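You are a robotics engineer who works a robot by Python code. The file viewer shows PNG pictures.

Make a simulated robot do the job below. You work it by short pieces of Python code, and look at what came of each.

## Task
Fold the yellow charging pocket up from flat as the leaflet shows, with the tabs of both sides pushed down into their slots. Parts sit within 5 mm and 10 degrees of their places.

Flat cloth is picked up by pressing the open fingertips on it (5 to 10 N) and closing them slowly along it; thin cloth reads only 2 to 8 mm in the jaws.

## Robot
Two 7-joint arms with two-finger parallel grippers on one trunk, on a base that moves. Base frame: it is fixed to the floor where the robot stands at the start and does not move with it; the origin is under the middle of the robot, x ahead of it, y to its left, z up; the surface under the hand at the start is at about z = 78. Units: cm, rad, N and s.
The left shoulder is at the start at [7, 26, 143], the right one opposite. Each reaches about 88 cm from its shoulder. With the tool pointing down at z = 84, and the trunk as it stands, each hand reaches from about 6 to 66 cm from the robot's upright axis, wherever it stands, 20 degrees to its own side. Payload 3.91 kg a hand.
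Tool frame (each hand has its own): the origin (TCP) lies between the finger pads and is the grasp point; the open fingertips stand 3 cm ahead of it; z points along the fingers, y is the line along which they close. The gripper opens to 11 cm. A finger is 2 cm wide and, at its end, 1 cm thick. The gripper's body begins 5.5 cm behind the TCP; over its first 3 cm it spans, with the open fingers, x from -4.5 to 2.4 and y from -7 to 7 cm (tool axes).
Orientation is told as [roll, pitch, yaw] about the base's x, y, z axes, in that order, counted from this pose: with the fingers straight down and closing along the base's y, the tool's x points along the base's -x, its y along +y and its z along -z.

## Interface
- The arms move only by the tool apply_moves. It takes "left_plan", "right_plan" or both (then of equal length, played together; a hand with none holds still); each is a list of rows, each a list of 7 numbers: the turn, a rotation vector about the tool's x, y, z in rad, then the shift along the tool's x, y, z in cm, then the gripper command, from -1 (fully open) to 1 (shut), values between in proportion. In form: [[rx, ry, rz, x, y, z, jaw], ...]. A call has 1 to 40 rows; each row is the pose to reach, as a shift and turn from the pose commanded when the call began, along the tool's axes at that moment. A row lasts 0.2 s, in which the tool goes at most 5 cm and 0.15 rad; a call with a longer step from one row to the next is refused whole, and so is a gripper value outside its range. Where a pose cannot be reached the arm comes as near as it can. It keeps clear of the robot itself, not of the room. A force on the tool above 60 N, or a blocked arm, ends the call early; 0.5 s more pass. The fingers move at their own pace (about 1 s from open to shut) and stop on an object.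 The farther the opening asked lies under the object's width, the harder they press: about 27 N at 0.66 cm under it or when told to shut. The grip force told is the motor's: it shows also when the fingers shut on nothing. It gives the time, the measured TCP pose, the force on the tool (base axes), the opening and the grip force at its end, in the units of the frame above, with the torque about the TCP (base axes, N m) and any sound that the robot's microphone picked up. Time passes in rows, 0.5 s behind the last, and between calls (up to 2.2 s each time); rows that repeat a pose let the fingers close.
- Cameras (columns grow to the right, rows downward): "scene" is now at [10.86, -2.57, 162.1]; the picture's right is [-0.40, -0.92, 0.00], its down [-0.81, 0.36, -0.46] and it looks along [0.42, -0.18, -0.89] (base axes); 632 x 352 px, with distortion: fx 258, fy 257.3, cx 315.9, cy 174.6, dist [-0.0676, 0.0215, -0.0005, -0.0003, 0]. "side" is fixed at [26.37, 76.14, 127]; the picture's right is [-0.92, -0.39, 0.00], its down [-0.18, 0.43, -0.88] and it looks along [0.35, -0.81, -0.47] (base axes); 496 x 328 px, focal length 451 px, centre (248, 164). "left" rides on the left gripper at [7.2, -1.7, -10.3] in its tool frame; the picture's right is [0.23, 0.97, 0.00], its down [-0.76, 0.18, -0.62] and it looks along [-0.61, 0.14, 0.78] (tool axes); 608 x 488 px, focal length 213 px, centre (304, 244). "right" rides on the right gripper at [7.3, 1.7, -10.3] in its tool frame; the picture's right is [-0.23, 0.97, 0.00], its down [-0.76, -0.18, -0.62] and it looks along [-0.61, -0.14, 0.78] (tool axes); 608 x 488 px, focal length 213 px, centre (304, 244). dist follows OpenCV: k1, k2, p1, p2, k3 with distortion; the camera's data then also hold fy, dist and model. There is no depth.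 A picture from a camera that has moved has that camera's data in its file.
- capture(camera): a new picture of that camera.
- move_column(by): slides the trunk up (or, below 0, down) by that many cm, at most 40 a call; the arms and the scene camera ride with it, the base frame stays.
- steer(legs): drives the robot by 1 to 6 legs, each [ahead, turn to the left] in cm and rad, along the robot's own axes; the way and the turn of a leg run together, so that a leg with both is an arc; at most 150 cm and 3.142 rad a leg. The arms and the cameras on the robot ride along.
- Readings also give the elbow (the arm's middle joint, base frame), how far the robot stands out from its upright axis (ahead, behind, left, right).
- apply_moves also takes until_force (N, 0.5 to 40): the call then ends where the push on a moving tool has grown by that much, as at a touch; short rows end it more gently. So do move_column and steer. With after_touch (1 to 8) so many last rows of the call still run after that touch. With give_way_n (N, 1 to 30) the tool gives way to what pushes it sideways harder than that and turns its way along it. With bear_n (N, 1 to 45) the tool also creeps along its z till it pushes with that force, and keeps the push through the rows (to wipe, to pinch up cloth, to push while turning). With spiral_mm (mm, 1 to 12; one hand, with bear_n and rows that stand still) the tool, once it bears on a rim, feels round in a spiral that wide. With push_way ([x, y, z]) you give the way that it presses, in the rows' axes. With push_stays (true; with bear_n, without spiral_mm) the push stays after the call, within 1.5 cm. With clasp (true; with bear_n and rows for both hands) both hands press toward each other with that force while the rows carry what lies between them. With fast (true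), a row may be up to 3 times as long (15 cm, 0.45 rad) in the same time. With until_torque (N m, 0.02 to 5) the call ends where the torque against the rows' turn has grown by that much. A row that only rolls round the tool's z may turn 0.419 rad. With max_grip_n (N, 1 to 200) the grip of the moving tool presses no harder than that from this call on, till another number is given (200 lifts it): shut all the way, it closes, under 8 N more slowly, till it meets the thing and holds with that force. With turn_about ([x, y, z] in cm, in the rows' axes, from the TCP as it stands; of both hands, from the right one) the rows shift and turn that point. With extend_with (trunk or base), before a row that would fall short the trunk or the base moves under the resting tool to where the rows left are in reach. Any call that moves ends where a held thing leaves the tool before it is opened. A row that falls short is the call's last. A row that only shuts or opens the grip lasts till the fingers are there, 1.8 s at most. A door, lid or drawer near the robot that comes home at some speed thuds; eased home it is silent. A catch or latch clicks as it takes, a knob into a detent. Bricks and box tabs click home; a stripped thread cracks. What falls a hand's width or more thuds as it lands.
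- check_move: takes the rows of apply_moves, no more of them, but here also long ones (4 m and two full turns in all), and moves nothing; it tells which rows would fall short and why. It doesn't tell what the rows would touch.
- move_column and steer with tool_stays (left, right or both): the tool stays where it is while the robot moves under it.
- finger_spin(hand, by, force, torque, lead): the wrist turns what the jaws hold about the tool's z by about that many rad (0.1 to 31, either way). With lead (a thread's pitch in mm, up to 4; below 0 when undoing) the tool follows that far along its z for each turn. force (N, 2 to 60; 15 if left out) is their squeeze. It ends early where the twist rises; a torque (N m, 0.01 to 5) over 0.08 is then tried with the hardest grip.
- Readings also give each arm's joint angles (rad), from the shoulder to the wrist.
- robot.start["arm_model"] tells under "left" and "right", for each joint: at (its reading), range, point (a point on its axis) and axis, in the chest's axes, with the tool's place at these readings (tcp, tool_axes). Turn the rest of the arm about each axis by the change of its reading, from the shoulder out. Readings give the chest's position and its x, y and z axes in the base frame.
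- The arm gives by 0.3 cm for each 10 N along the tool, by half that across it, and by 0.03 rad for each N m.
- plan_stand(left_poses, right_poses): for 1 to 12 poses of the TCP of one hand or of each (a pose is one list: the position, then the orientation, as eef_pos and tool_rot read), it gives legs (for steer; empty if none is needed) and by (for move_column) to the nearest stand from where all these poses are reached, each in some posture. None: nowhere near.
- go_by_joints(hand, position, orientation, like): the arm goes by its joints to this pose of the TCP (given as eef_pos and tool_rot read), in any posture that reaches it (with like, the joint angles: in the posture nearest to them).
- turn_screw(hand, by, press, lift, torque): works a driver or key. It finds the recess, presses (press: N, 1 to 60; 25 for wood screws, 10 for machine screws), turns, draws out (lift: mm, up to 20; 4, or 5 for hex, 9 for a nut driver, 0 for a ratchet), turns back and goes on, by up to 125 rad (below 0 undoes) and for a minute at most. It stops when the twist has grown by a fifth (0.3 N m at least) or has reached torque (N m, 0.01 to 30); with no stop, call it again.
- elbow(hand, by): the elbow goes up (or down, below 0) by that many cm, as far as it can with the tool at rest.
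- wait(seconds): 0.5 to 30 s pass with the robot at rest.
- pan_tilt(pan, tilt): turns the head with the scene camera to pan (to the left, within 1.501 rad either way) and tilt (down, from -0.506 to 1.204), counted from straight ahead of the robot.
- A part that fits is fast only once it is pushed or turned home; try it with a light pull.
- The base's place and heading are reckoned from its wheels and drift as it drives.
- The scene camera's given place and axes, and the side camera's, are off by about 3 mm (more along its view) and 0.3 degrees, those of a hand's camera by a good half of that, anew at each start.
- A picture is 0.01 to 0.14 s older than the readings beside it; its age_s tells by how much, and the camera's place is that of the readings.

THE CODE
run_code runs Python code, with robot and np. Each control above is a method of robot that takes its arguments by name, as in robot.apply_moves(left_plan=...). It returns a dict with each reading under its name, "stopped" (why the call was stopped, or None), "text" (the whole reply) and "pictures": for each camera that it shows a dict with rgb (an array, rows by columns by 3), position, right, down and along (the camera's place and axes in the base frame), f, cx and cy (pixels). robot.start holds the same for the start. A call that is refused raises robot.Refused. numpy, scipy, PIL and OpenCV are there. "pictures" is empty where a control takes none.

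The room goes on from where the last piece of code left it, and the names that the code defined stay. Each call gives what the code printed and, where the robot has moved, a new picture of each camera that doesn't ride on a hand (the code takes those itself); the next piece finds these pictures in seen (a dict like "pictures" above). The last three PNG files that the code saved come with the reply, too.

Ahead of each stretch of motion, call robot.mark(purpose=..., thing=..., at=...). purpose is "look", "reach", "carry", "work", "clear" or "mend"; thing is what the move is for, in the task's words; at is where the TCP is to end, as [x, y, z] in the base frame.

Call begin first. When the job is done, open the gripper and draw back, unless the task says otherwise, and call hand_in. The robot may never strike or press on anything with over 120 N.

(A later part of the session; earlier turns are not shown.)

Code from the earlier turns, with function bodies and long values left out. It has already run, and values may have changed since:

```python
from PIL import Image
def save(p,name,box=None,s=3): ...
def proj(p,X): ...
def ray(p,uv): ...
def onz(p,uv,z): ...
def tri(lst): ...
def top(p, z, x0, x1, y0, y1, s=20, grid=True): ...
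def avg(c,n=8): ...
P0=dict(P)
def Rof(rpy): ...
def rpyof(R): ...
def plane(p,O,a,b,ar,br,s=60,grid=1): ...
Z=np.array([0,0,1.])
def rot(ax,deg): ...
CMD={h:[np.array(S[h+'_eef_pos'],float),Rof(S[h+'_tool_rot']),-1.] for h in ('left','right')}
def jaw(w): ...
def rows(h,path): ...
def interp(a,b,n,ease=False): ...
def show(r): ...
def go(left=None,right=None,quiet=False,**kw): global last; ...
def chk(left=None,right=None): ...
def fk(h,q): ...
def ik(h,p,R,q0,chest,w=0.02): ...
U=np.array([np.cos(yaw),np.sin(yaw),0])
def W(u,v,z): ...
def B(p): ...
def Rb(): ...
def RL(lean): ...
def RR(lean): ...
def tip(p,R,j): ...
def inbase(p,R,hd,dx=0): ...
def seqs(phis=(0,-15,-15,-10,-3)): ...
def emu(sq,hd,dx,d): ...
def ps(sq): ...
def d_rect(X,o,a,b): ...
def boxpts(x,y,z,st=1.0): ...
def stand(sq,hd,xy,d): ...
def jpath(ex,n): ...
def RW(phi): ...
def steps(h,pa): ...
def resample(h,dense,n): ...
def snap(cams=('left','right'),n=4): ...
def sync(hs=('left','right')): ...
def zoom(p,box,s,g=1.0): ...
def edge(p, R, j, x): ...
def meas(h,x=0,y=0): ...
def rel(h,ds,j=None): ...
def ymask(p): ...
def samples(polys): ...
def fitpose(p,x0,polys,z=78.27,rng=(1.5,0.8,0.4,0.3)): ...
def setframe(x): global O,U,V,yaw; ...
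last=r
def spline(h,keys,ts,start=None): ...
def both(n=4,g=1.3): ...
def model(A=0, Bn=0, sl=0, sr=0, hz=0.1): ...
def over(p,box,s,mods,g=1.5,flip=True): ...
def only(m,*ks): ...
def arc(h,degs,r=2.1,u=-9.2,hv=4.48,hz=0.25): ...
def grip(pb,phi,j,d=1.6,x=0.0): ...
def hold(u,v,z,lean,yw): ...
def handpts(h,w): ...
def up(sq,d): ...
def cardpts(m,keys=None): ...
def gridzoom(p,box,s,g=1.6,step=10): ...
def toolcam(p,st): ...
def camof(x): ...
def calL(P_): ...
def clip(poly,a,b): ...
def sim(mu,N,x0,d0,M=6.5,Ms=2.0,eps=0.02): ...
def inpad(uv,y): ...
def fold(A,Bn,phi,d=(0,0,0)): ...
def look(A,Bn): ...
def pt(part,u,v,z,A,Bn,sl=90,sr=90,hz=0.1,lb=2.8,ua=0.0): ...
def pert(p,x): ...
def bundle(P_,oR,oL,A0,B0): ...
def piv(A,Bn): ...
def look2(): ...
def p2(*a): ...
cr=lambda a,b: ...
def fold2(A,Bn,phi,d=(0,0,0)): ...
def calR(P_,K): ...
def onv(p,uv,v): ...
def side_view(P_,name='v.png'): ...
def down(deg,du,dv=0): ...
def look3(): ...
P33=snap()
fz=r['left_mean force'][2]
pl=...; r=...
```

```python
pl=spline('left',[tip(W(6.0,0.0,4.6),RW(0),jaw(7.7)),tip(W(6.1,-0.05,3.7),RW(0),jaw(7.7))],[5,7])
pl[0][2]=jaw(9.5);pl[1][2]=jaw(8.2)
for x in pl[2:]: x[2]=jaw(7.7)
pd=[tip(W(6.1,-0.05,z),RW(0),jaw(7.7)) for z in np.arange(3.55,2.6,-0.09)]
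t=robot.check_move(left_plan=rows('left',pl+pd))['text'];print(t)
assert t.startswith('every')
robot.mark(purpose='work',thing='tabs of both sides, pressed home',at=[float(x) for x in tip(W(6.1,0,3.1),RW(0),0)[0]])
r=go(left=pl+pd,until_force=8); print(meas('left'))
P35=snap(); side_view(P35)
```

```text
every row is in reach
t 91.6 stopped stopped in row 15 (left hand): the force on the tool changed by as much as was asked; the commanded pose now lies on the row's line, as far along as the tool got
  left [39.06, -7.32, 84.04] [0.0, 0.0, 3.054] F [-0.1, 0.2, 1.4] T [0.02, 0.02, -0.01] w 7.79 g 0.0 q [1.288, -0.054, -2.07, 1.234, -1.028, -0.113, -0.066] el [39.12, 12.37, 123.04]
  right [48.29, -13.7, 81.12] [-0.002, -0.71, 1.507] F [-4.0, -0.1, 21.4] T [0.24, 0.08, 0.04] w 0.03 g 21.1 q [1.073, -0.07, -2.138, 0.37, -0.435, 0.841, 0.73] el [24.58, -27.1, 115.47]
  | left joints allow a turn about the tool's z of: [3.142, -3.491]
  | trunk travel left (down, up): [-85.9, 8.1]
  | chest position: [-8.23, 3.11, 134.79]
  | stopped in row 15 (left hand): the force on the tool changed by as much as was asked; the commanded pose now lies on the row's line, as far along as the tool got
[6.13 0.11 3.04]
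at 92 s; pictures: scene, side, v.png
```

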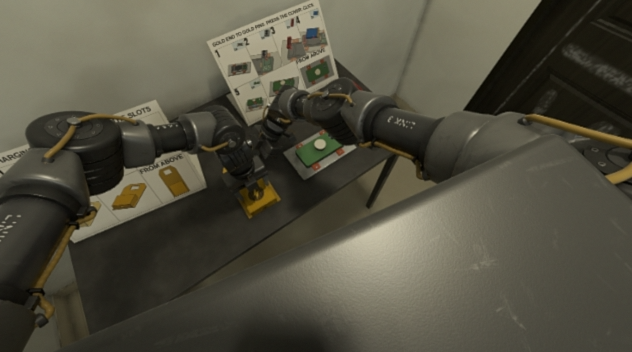

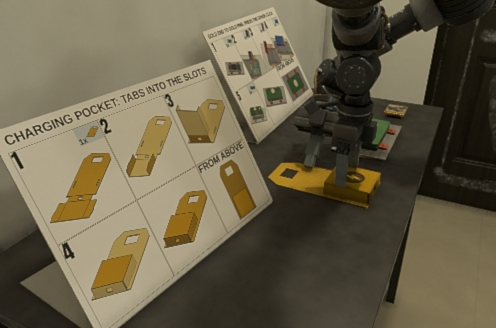

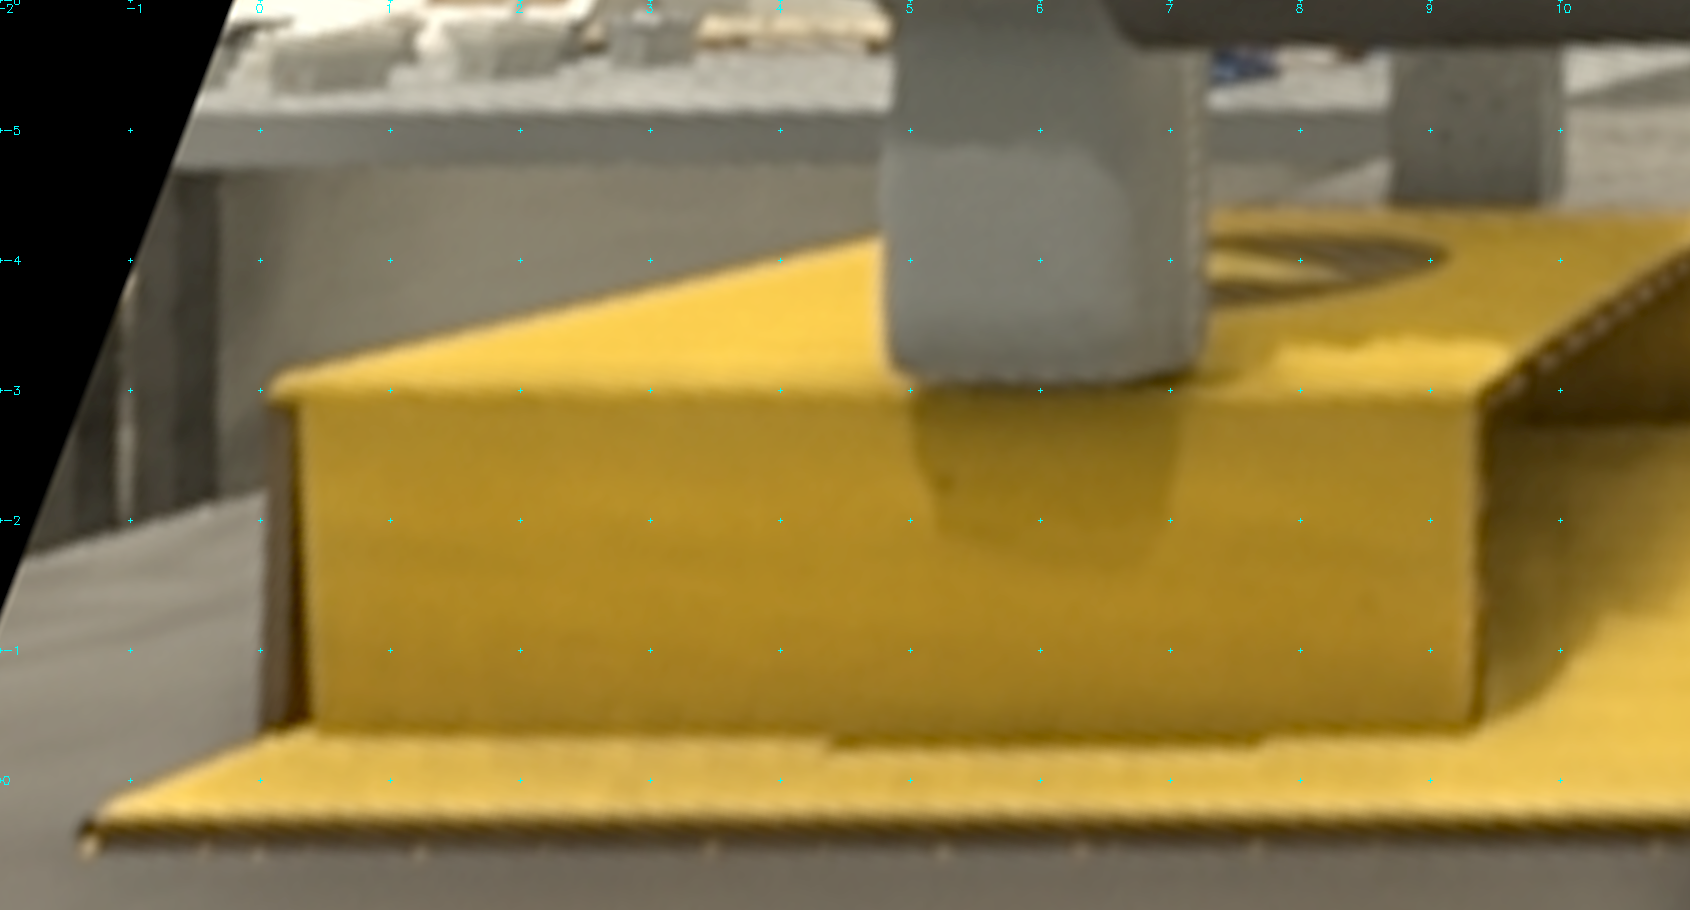

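```python
CMD['left'][1]=RW(0); CMD['left'][2]=jaw(7.7)
pl=spline('left',[tip(W(6.1,0.1,4.5),RW(0),jaw(7.7)),tip(W(1,12,13),rot(U,-10)@RW(0),-1)],[2,9])
t=robot.check_move(left_plan=rows('left',pl))['text'];print(t)
assert t.startswith('every')
robot.mark(purpose='clear',thing='charging pocket',at=[float(x) for x in pl[-1][0]])
r=go(left=pl)
P36=snap(('left','right','side'),8); side_view(P36)
Image.fromarray(zoom(P36['left'],(330,20,608,280),5,1.5)).save('l.png')
```

```text
every row is in reach
t 94.5 stopped None
  left [34.91, 5.5, 94.14] [0.176, 0.003, 3.058] F [-0.2, 0.4, -0.1] T [0.03, 0.02, 0.0] w 10.98 g 0.1 q [1.445, 0.442, -1.991, 2.035, -1.005, -0.333, 0.105] el [43.02, 30.54, 129.15]
  right [48.3, -13.69, 81.12] [-0.001, -0.71, 1.507] F [-3.0, 0.2, 18.0] T [0.2, 0.07, 0.04] w 0.03 g 21.2 q [1.075, -0.066, -2.135, 0.377, -0.44, 0.836, 0.726] el [24.78, -27.31, 115.74]
  | left joints allow a turn about the tool's z of: [3.142, -2.967]
  | trunk travel left (down, up): [-85.9, 8.1]
  | chest position: [-8.18, 3.08, 134.8]
at 95 s; pictures: scene, side, v.png, l.png
```

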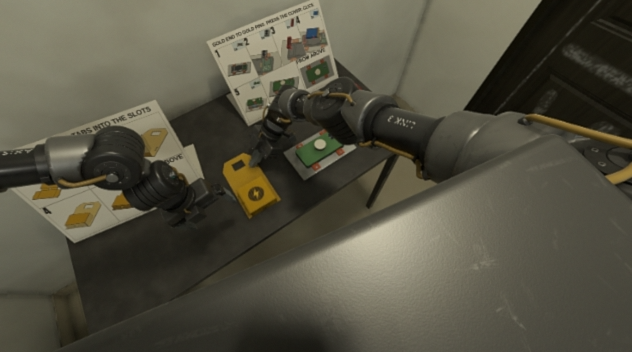

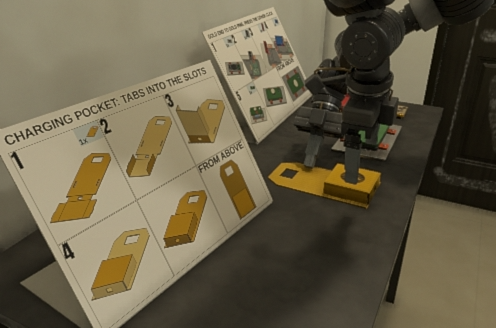

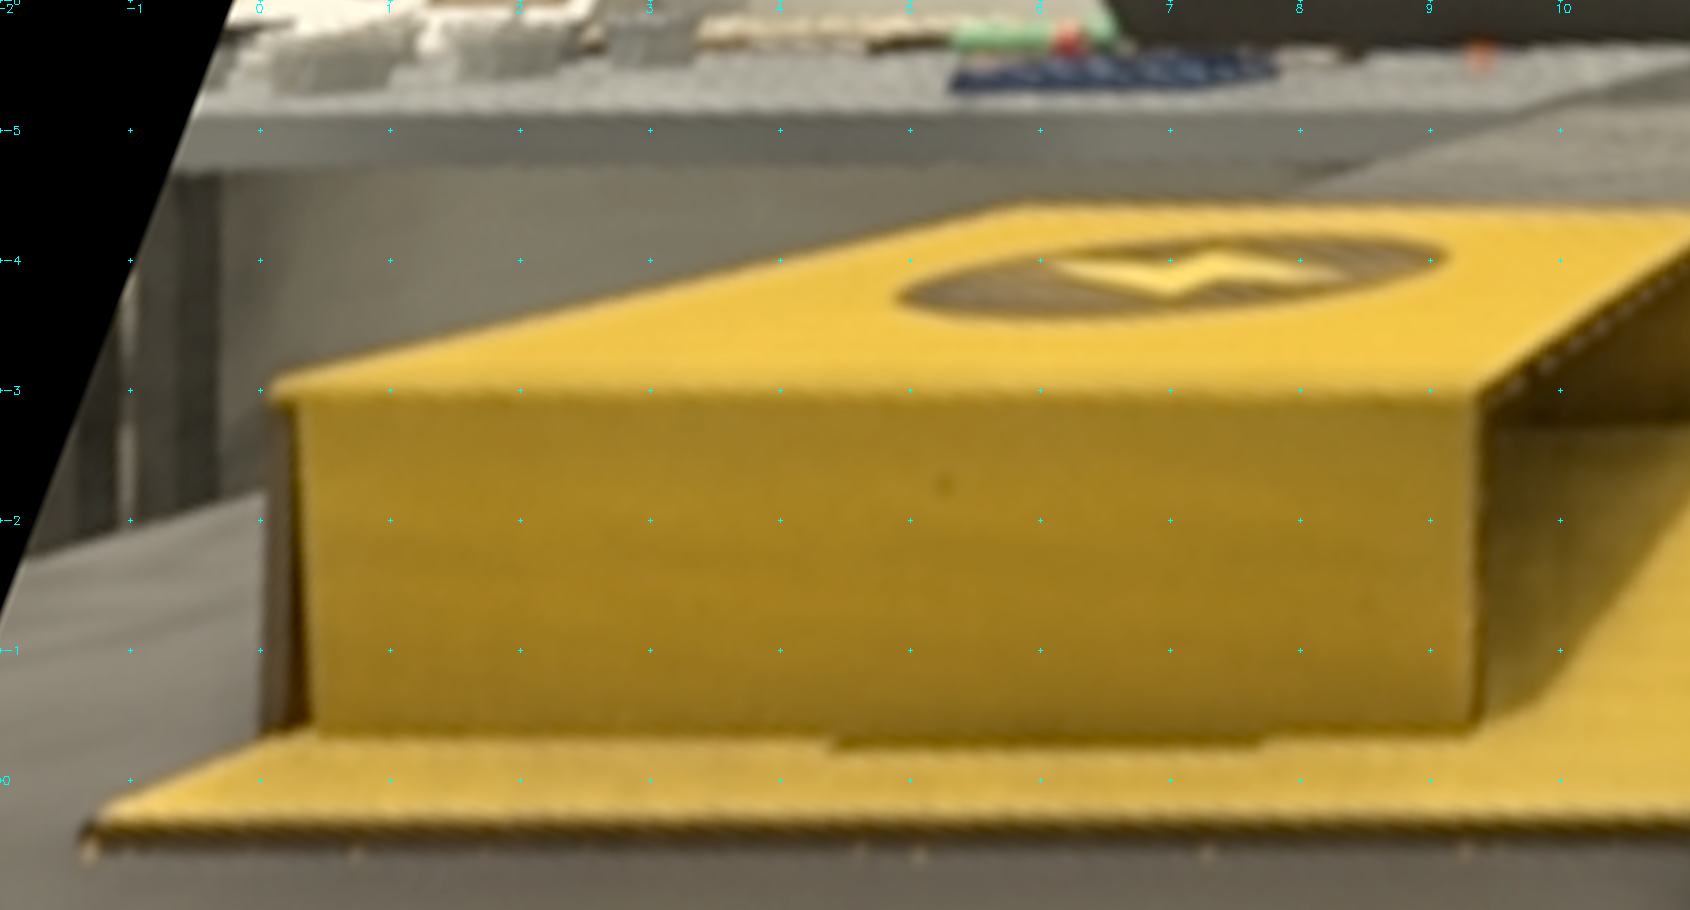

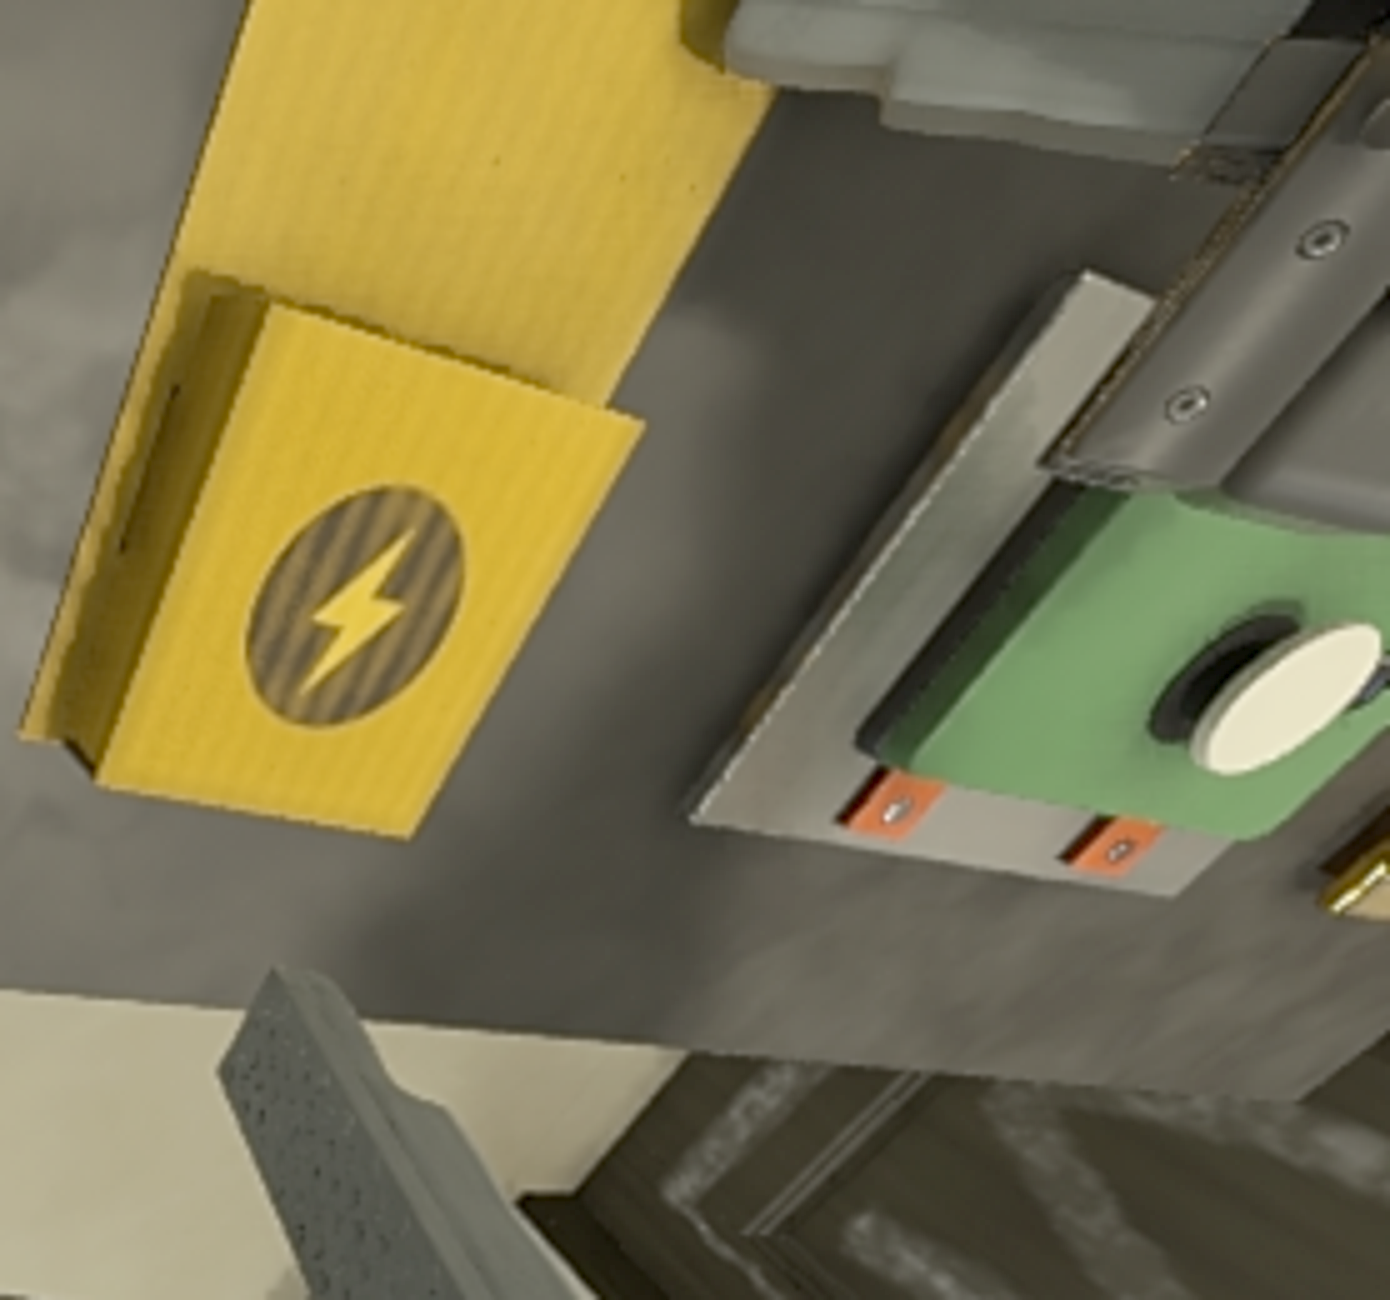

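```python
CMD['right']=[np.array(last['right_eef_pos'])-0.5*Z,CMD['right'][1],1.0]
Rr=CMD['right'][1]
pr=spline('right',[[CMD['right'][0]+2.2*Z,Rr,1],tip(W(14,-5.5,8),RR(35),0.2),tip(W(5,-13,15),RR(25),-1)],[2,5,10])
t=robot.check_move(right_plan=rows('right',pr))['text'];print(t,steps('right',pr))
assert t.startswith('every')
robot.mark(purpose='clear',thing='charging pocket',at=[float(x) for x in pr[-1][0]])
r=go(right=pr)
P37=snap(('left','right','side','scene'),8)
Image.fromarray(np.hstack([zoom(P37['left'],(320,20,500,220),5,1.5),zoom(P37['right'],(220,60,420,260),5,1.3)[::-1,::-1]])).save('l.png')
Image.fromarray(np.hstack([zoom(P0['side'],(200,60,460,230),3,1.3),zoom(P37['side'],(200,60,460,230),3,1.3)])).save('s.png')
d=np.abs(P37['left']['rgb'].astype(int)-P36['left']['rgb']); save(np.clip(d*4,0,255).astype(np.uint8),'d.png',(320,20,500,220),4)
```

```text
every row is in reach (np.float64(3.2817246404910203), 0.034906585039886695)
t 97.1 stopped None
  left [35.1, 5.42, 93.97] [0.174, 0.001, 3.058] F [-0.5, 0.7, 0.3] T [-0.01, 0.01, 0.02] w 10.98 g 0.0 q [1.445, 0.442, -1.991, 2.035, -1.005, -0.335, 0.105] el [43.02, 30.54, 129.15]
  right [36.6, -21.72, 95.69] [-0.001, -0.441, 1.483] F [0.4, -0.5, -0.5] T [-0.02, 0.01, 0.01] w 10.98 g 0.0 q [1.412, 0.529, -1.868, 1.695, -0.85, 0.068, 0.958] el [20.28, -48.55, 128.81]
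  | right joints allow a turn about the tool's z of: [2.094, -4.189]
  | trunk travel left (down, up): [-85.9, 8.1]
  | chest position: [-7.89, 2.92, 134.86]
at 97 s; pictures: scene, side, l.png, s.png, d.png
```

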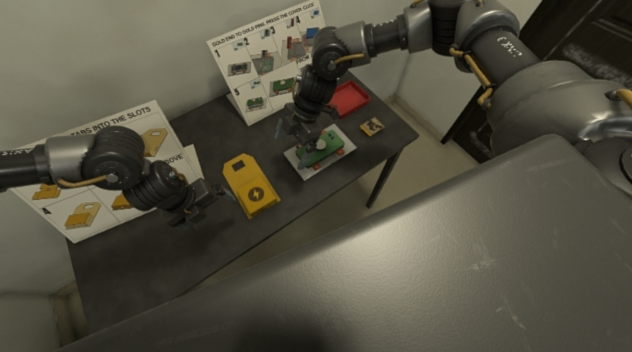

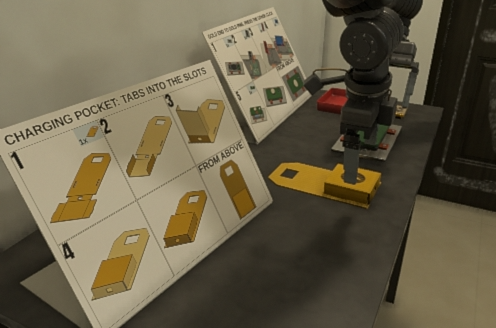

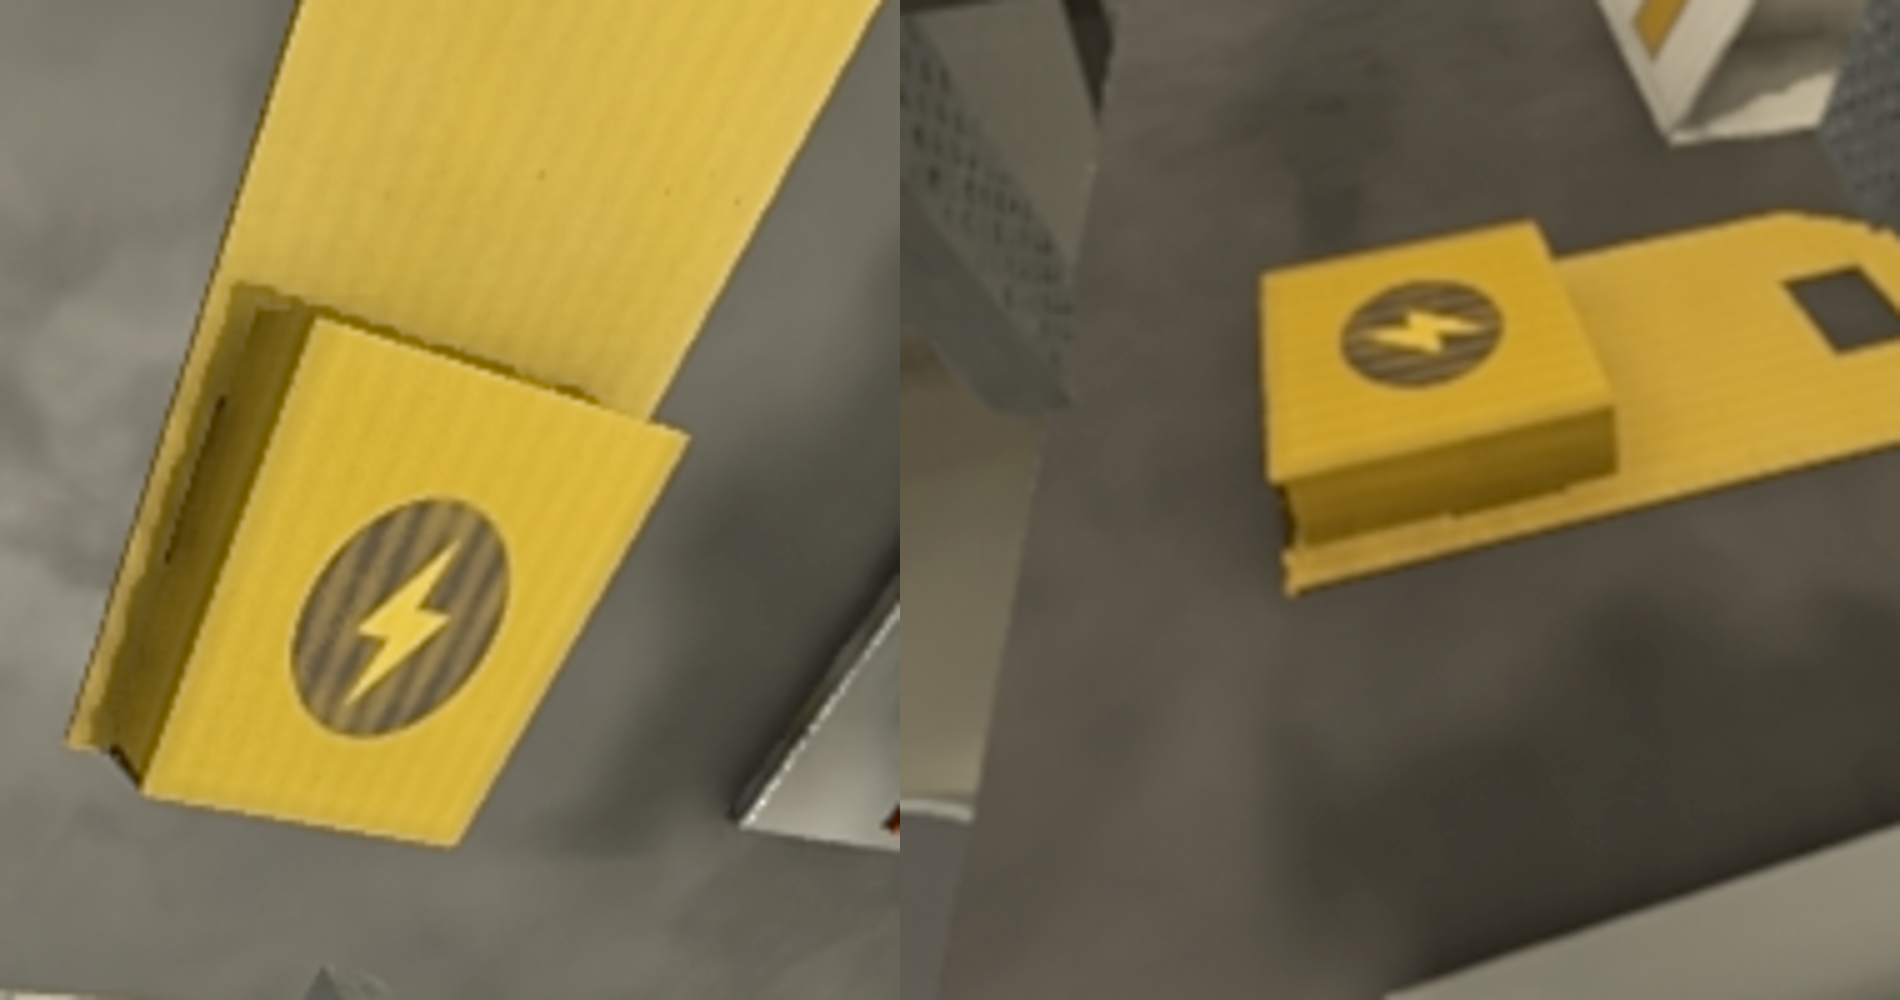

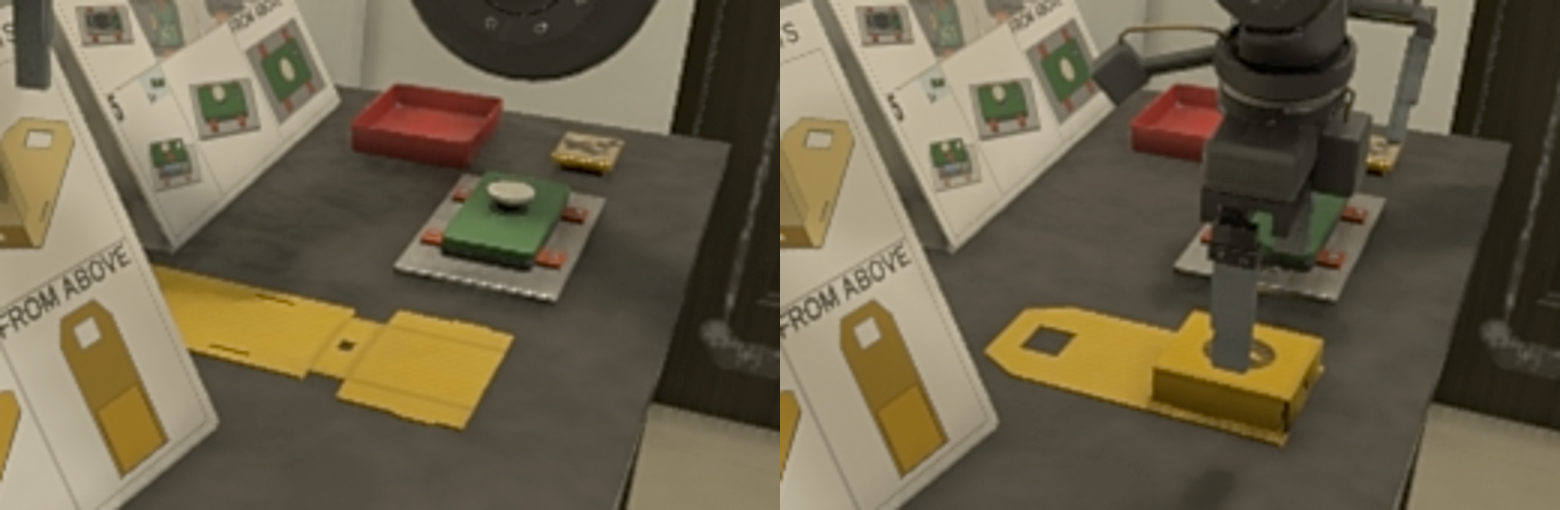

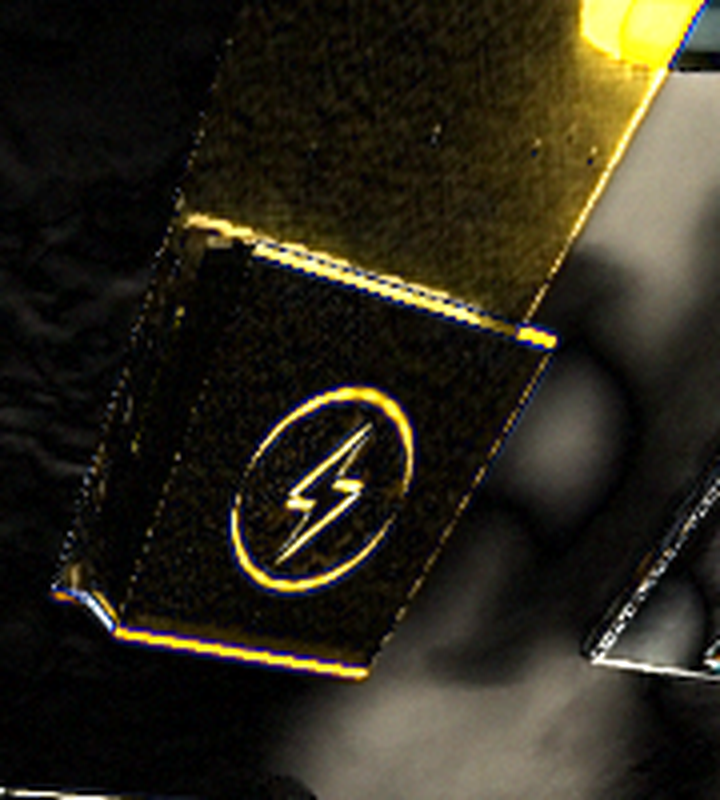

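Request:
hand_in()

```text
Handed in.
```

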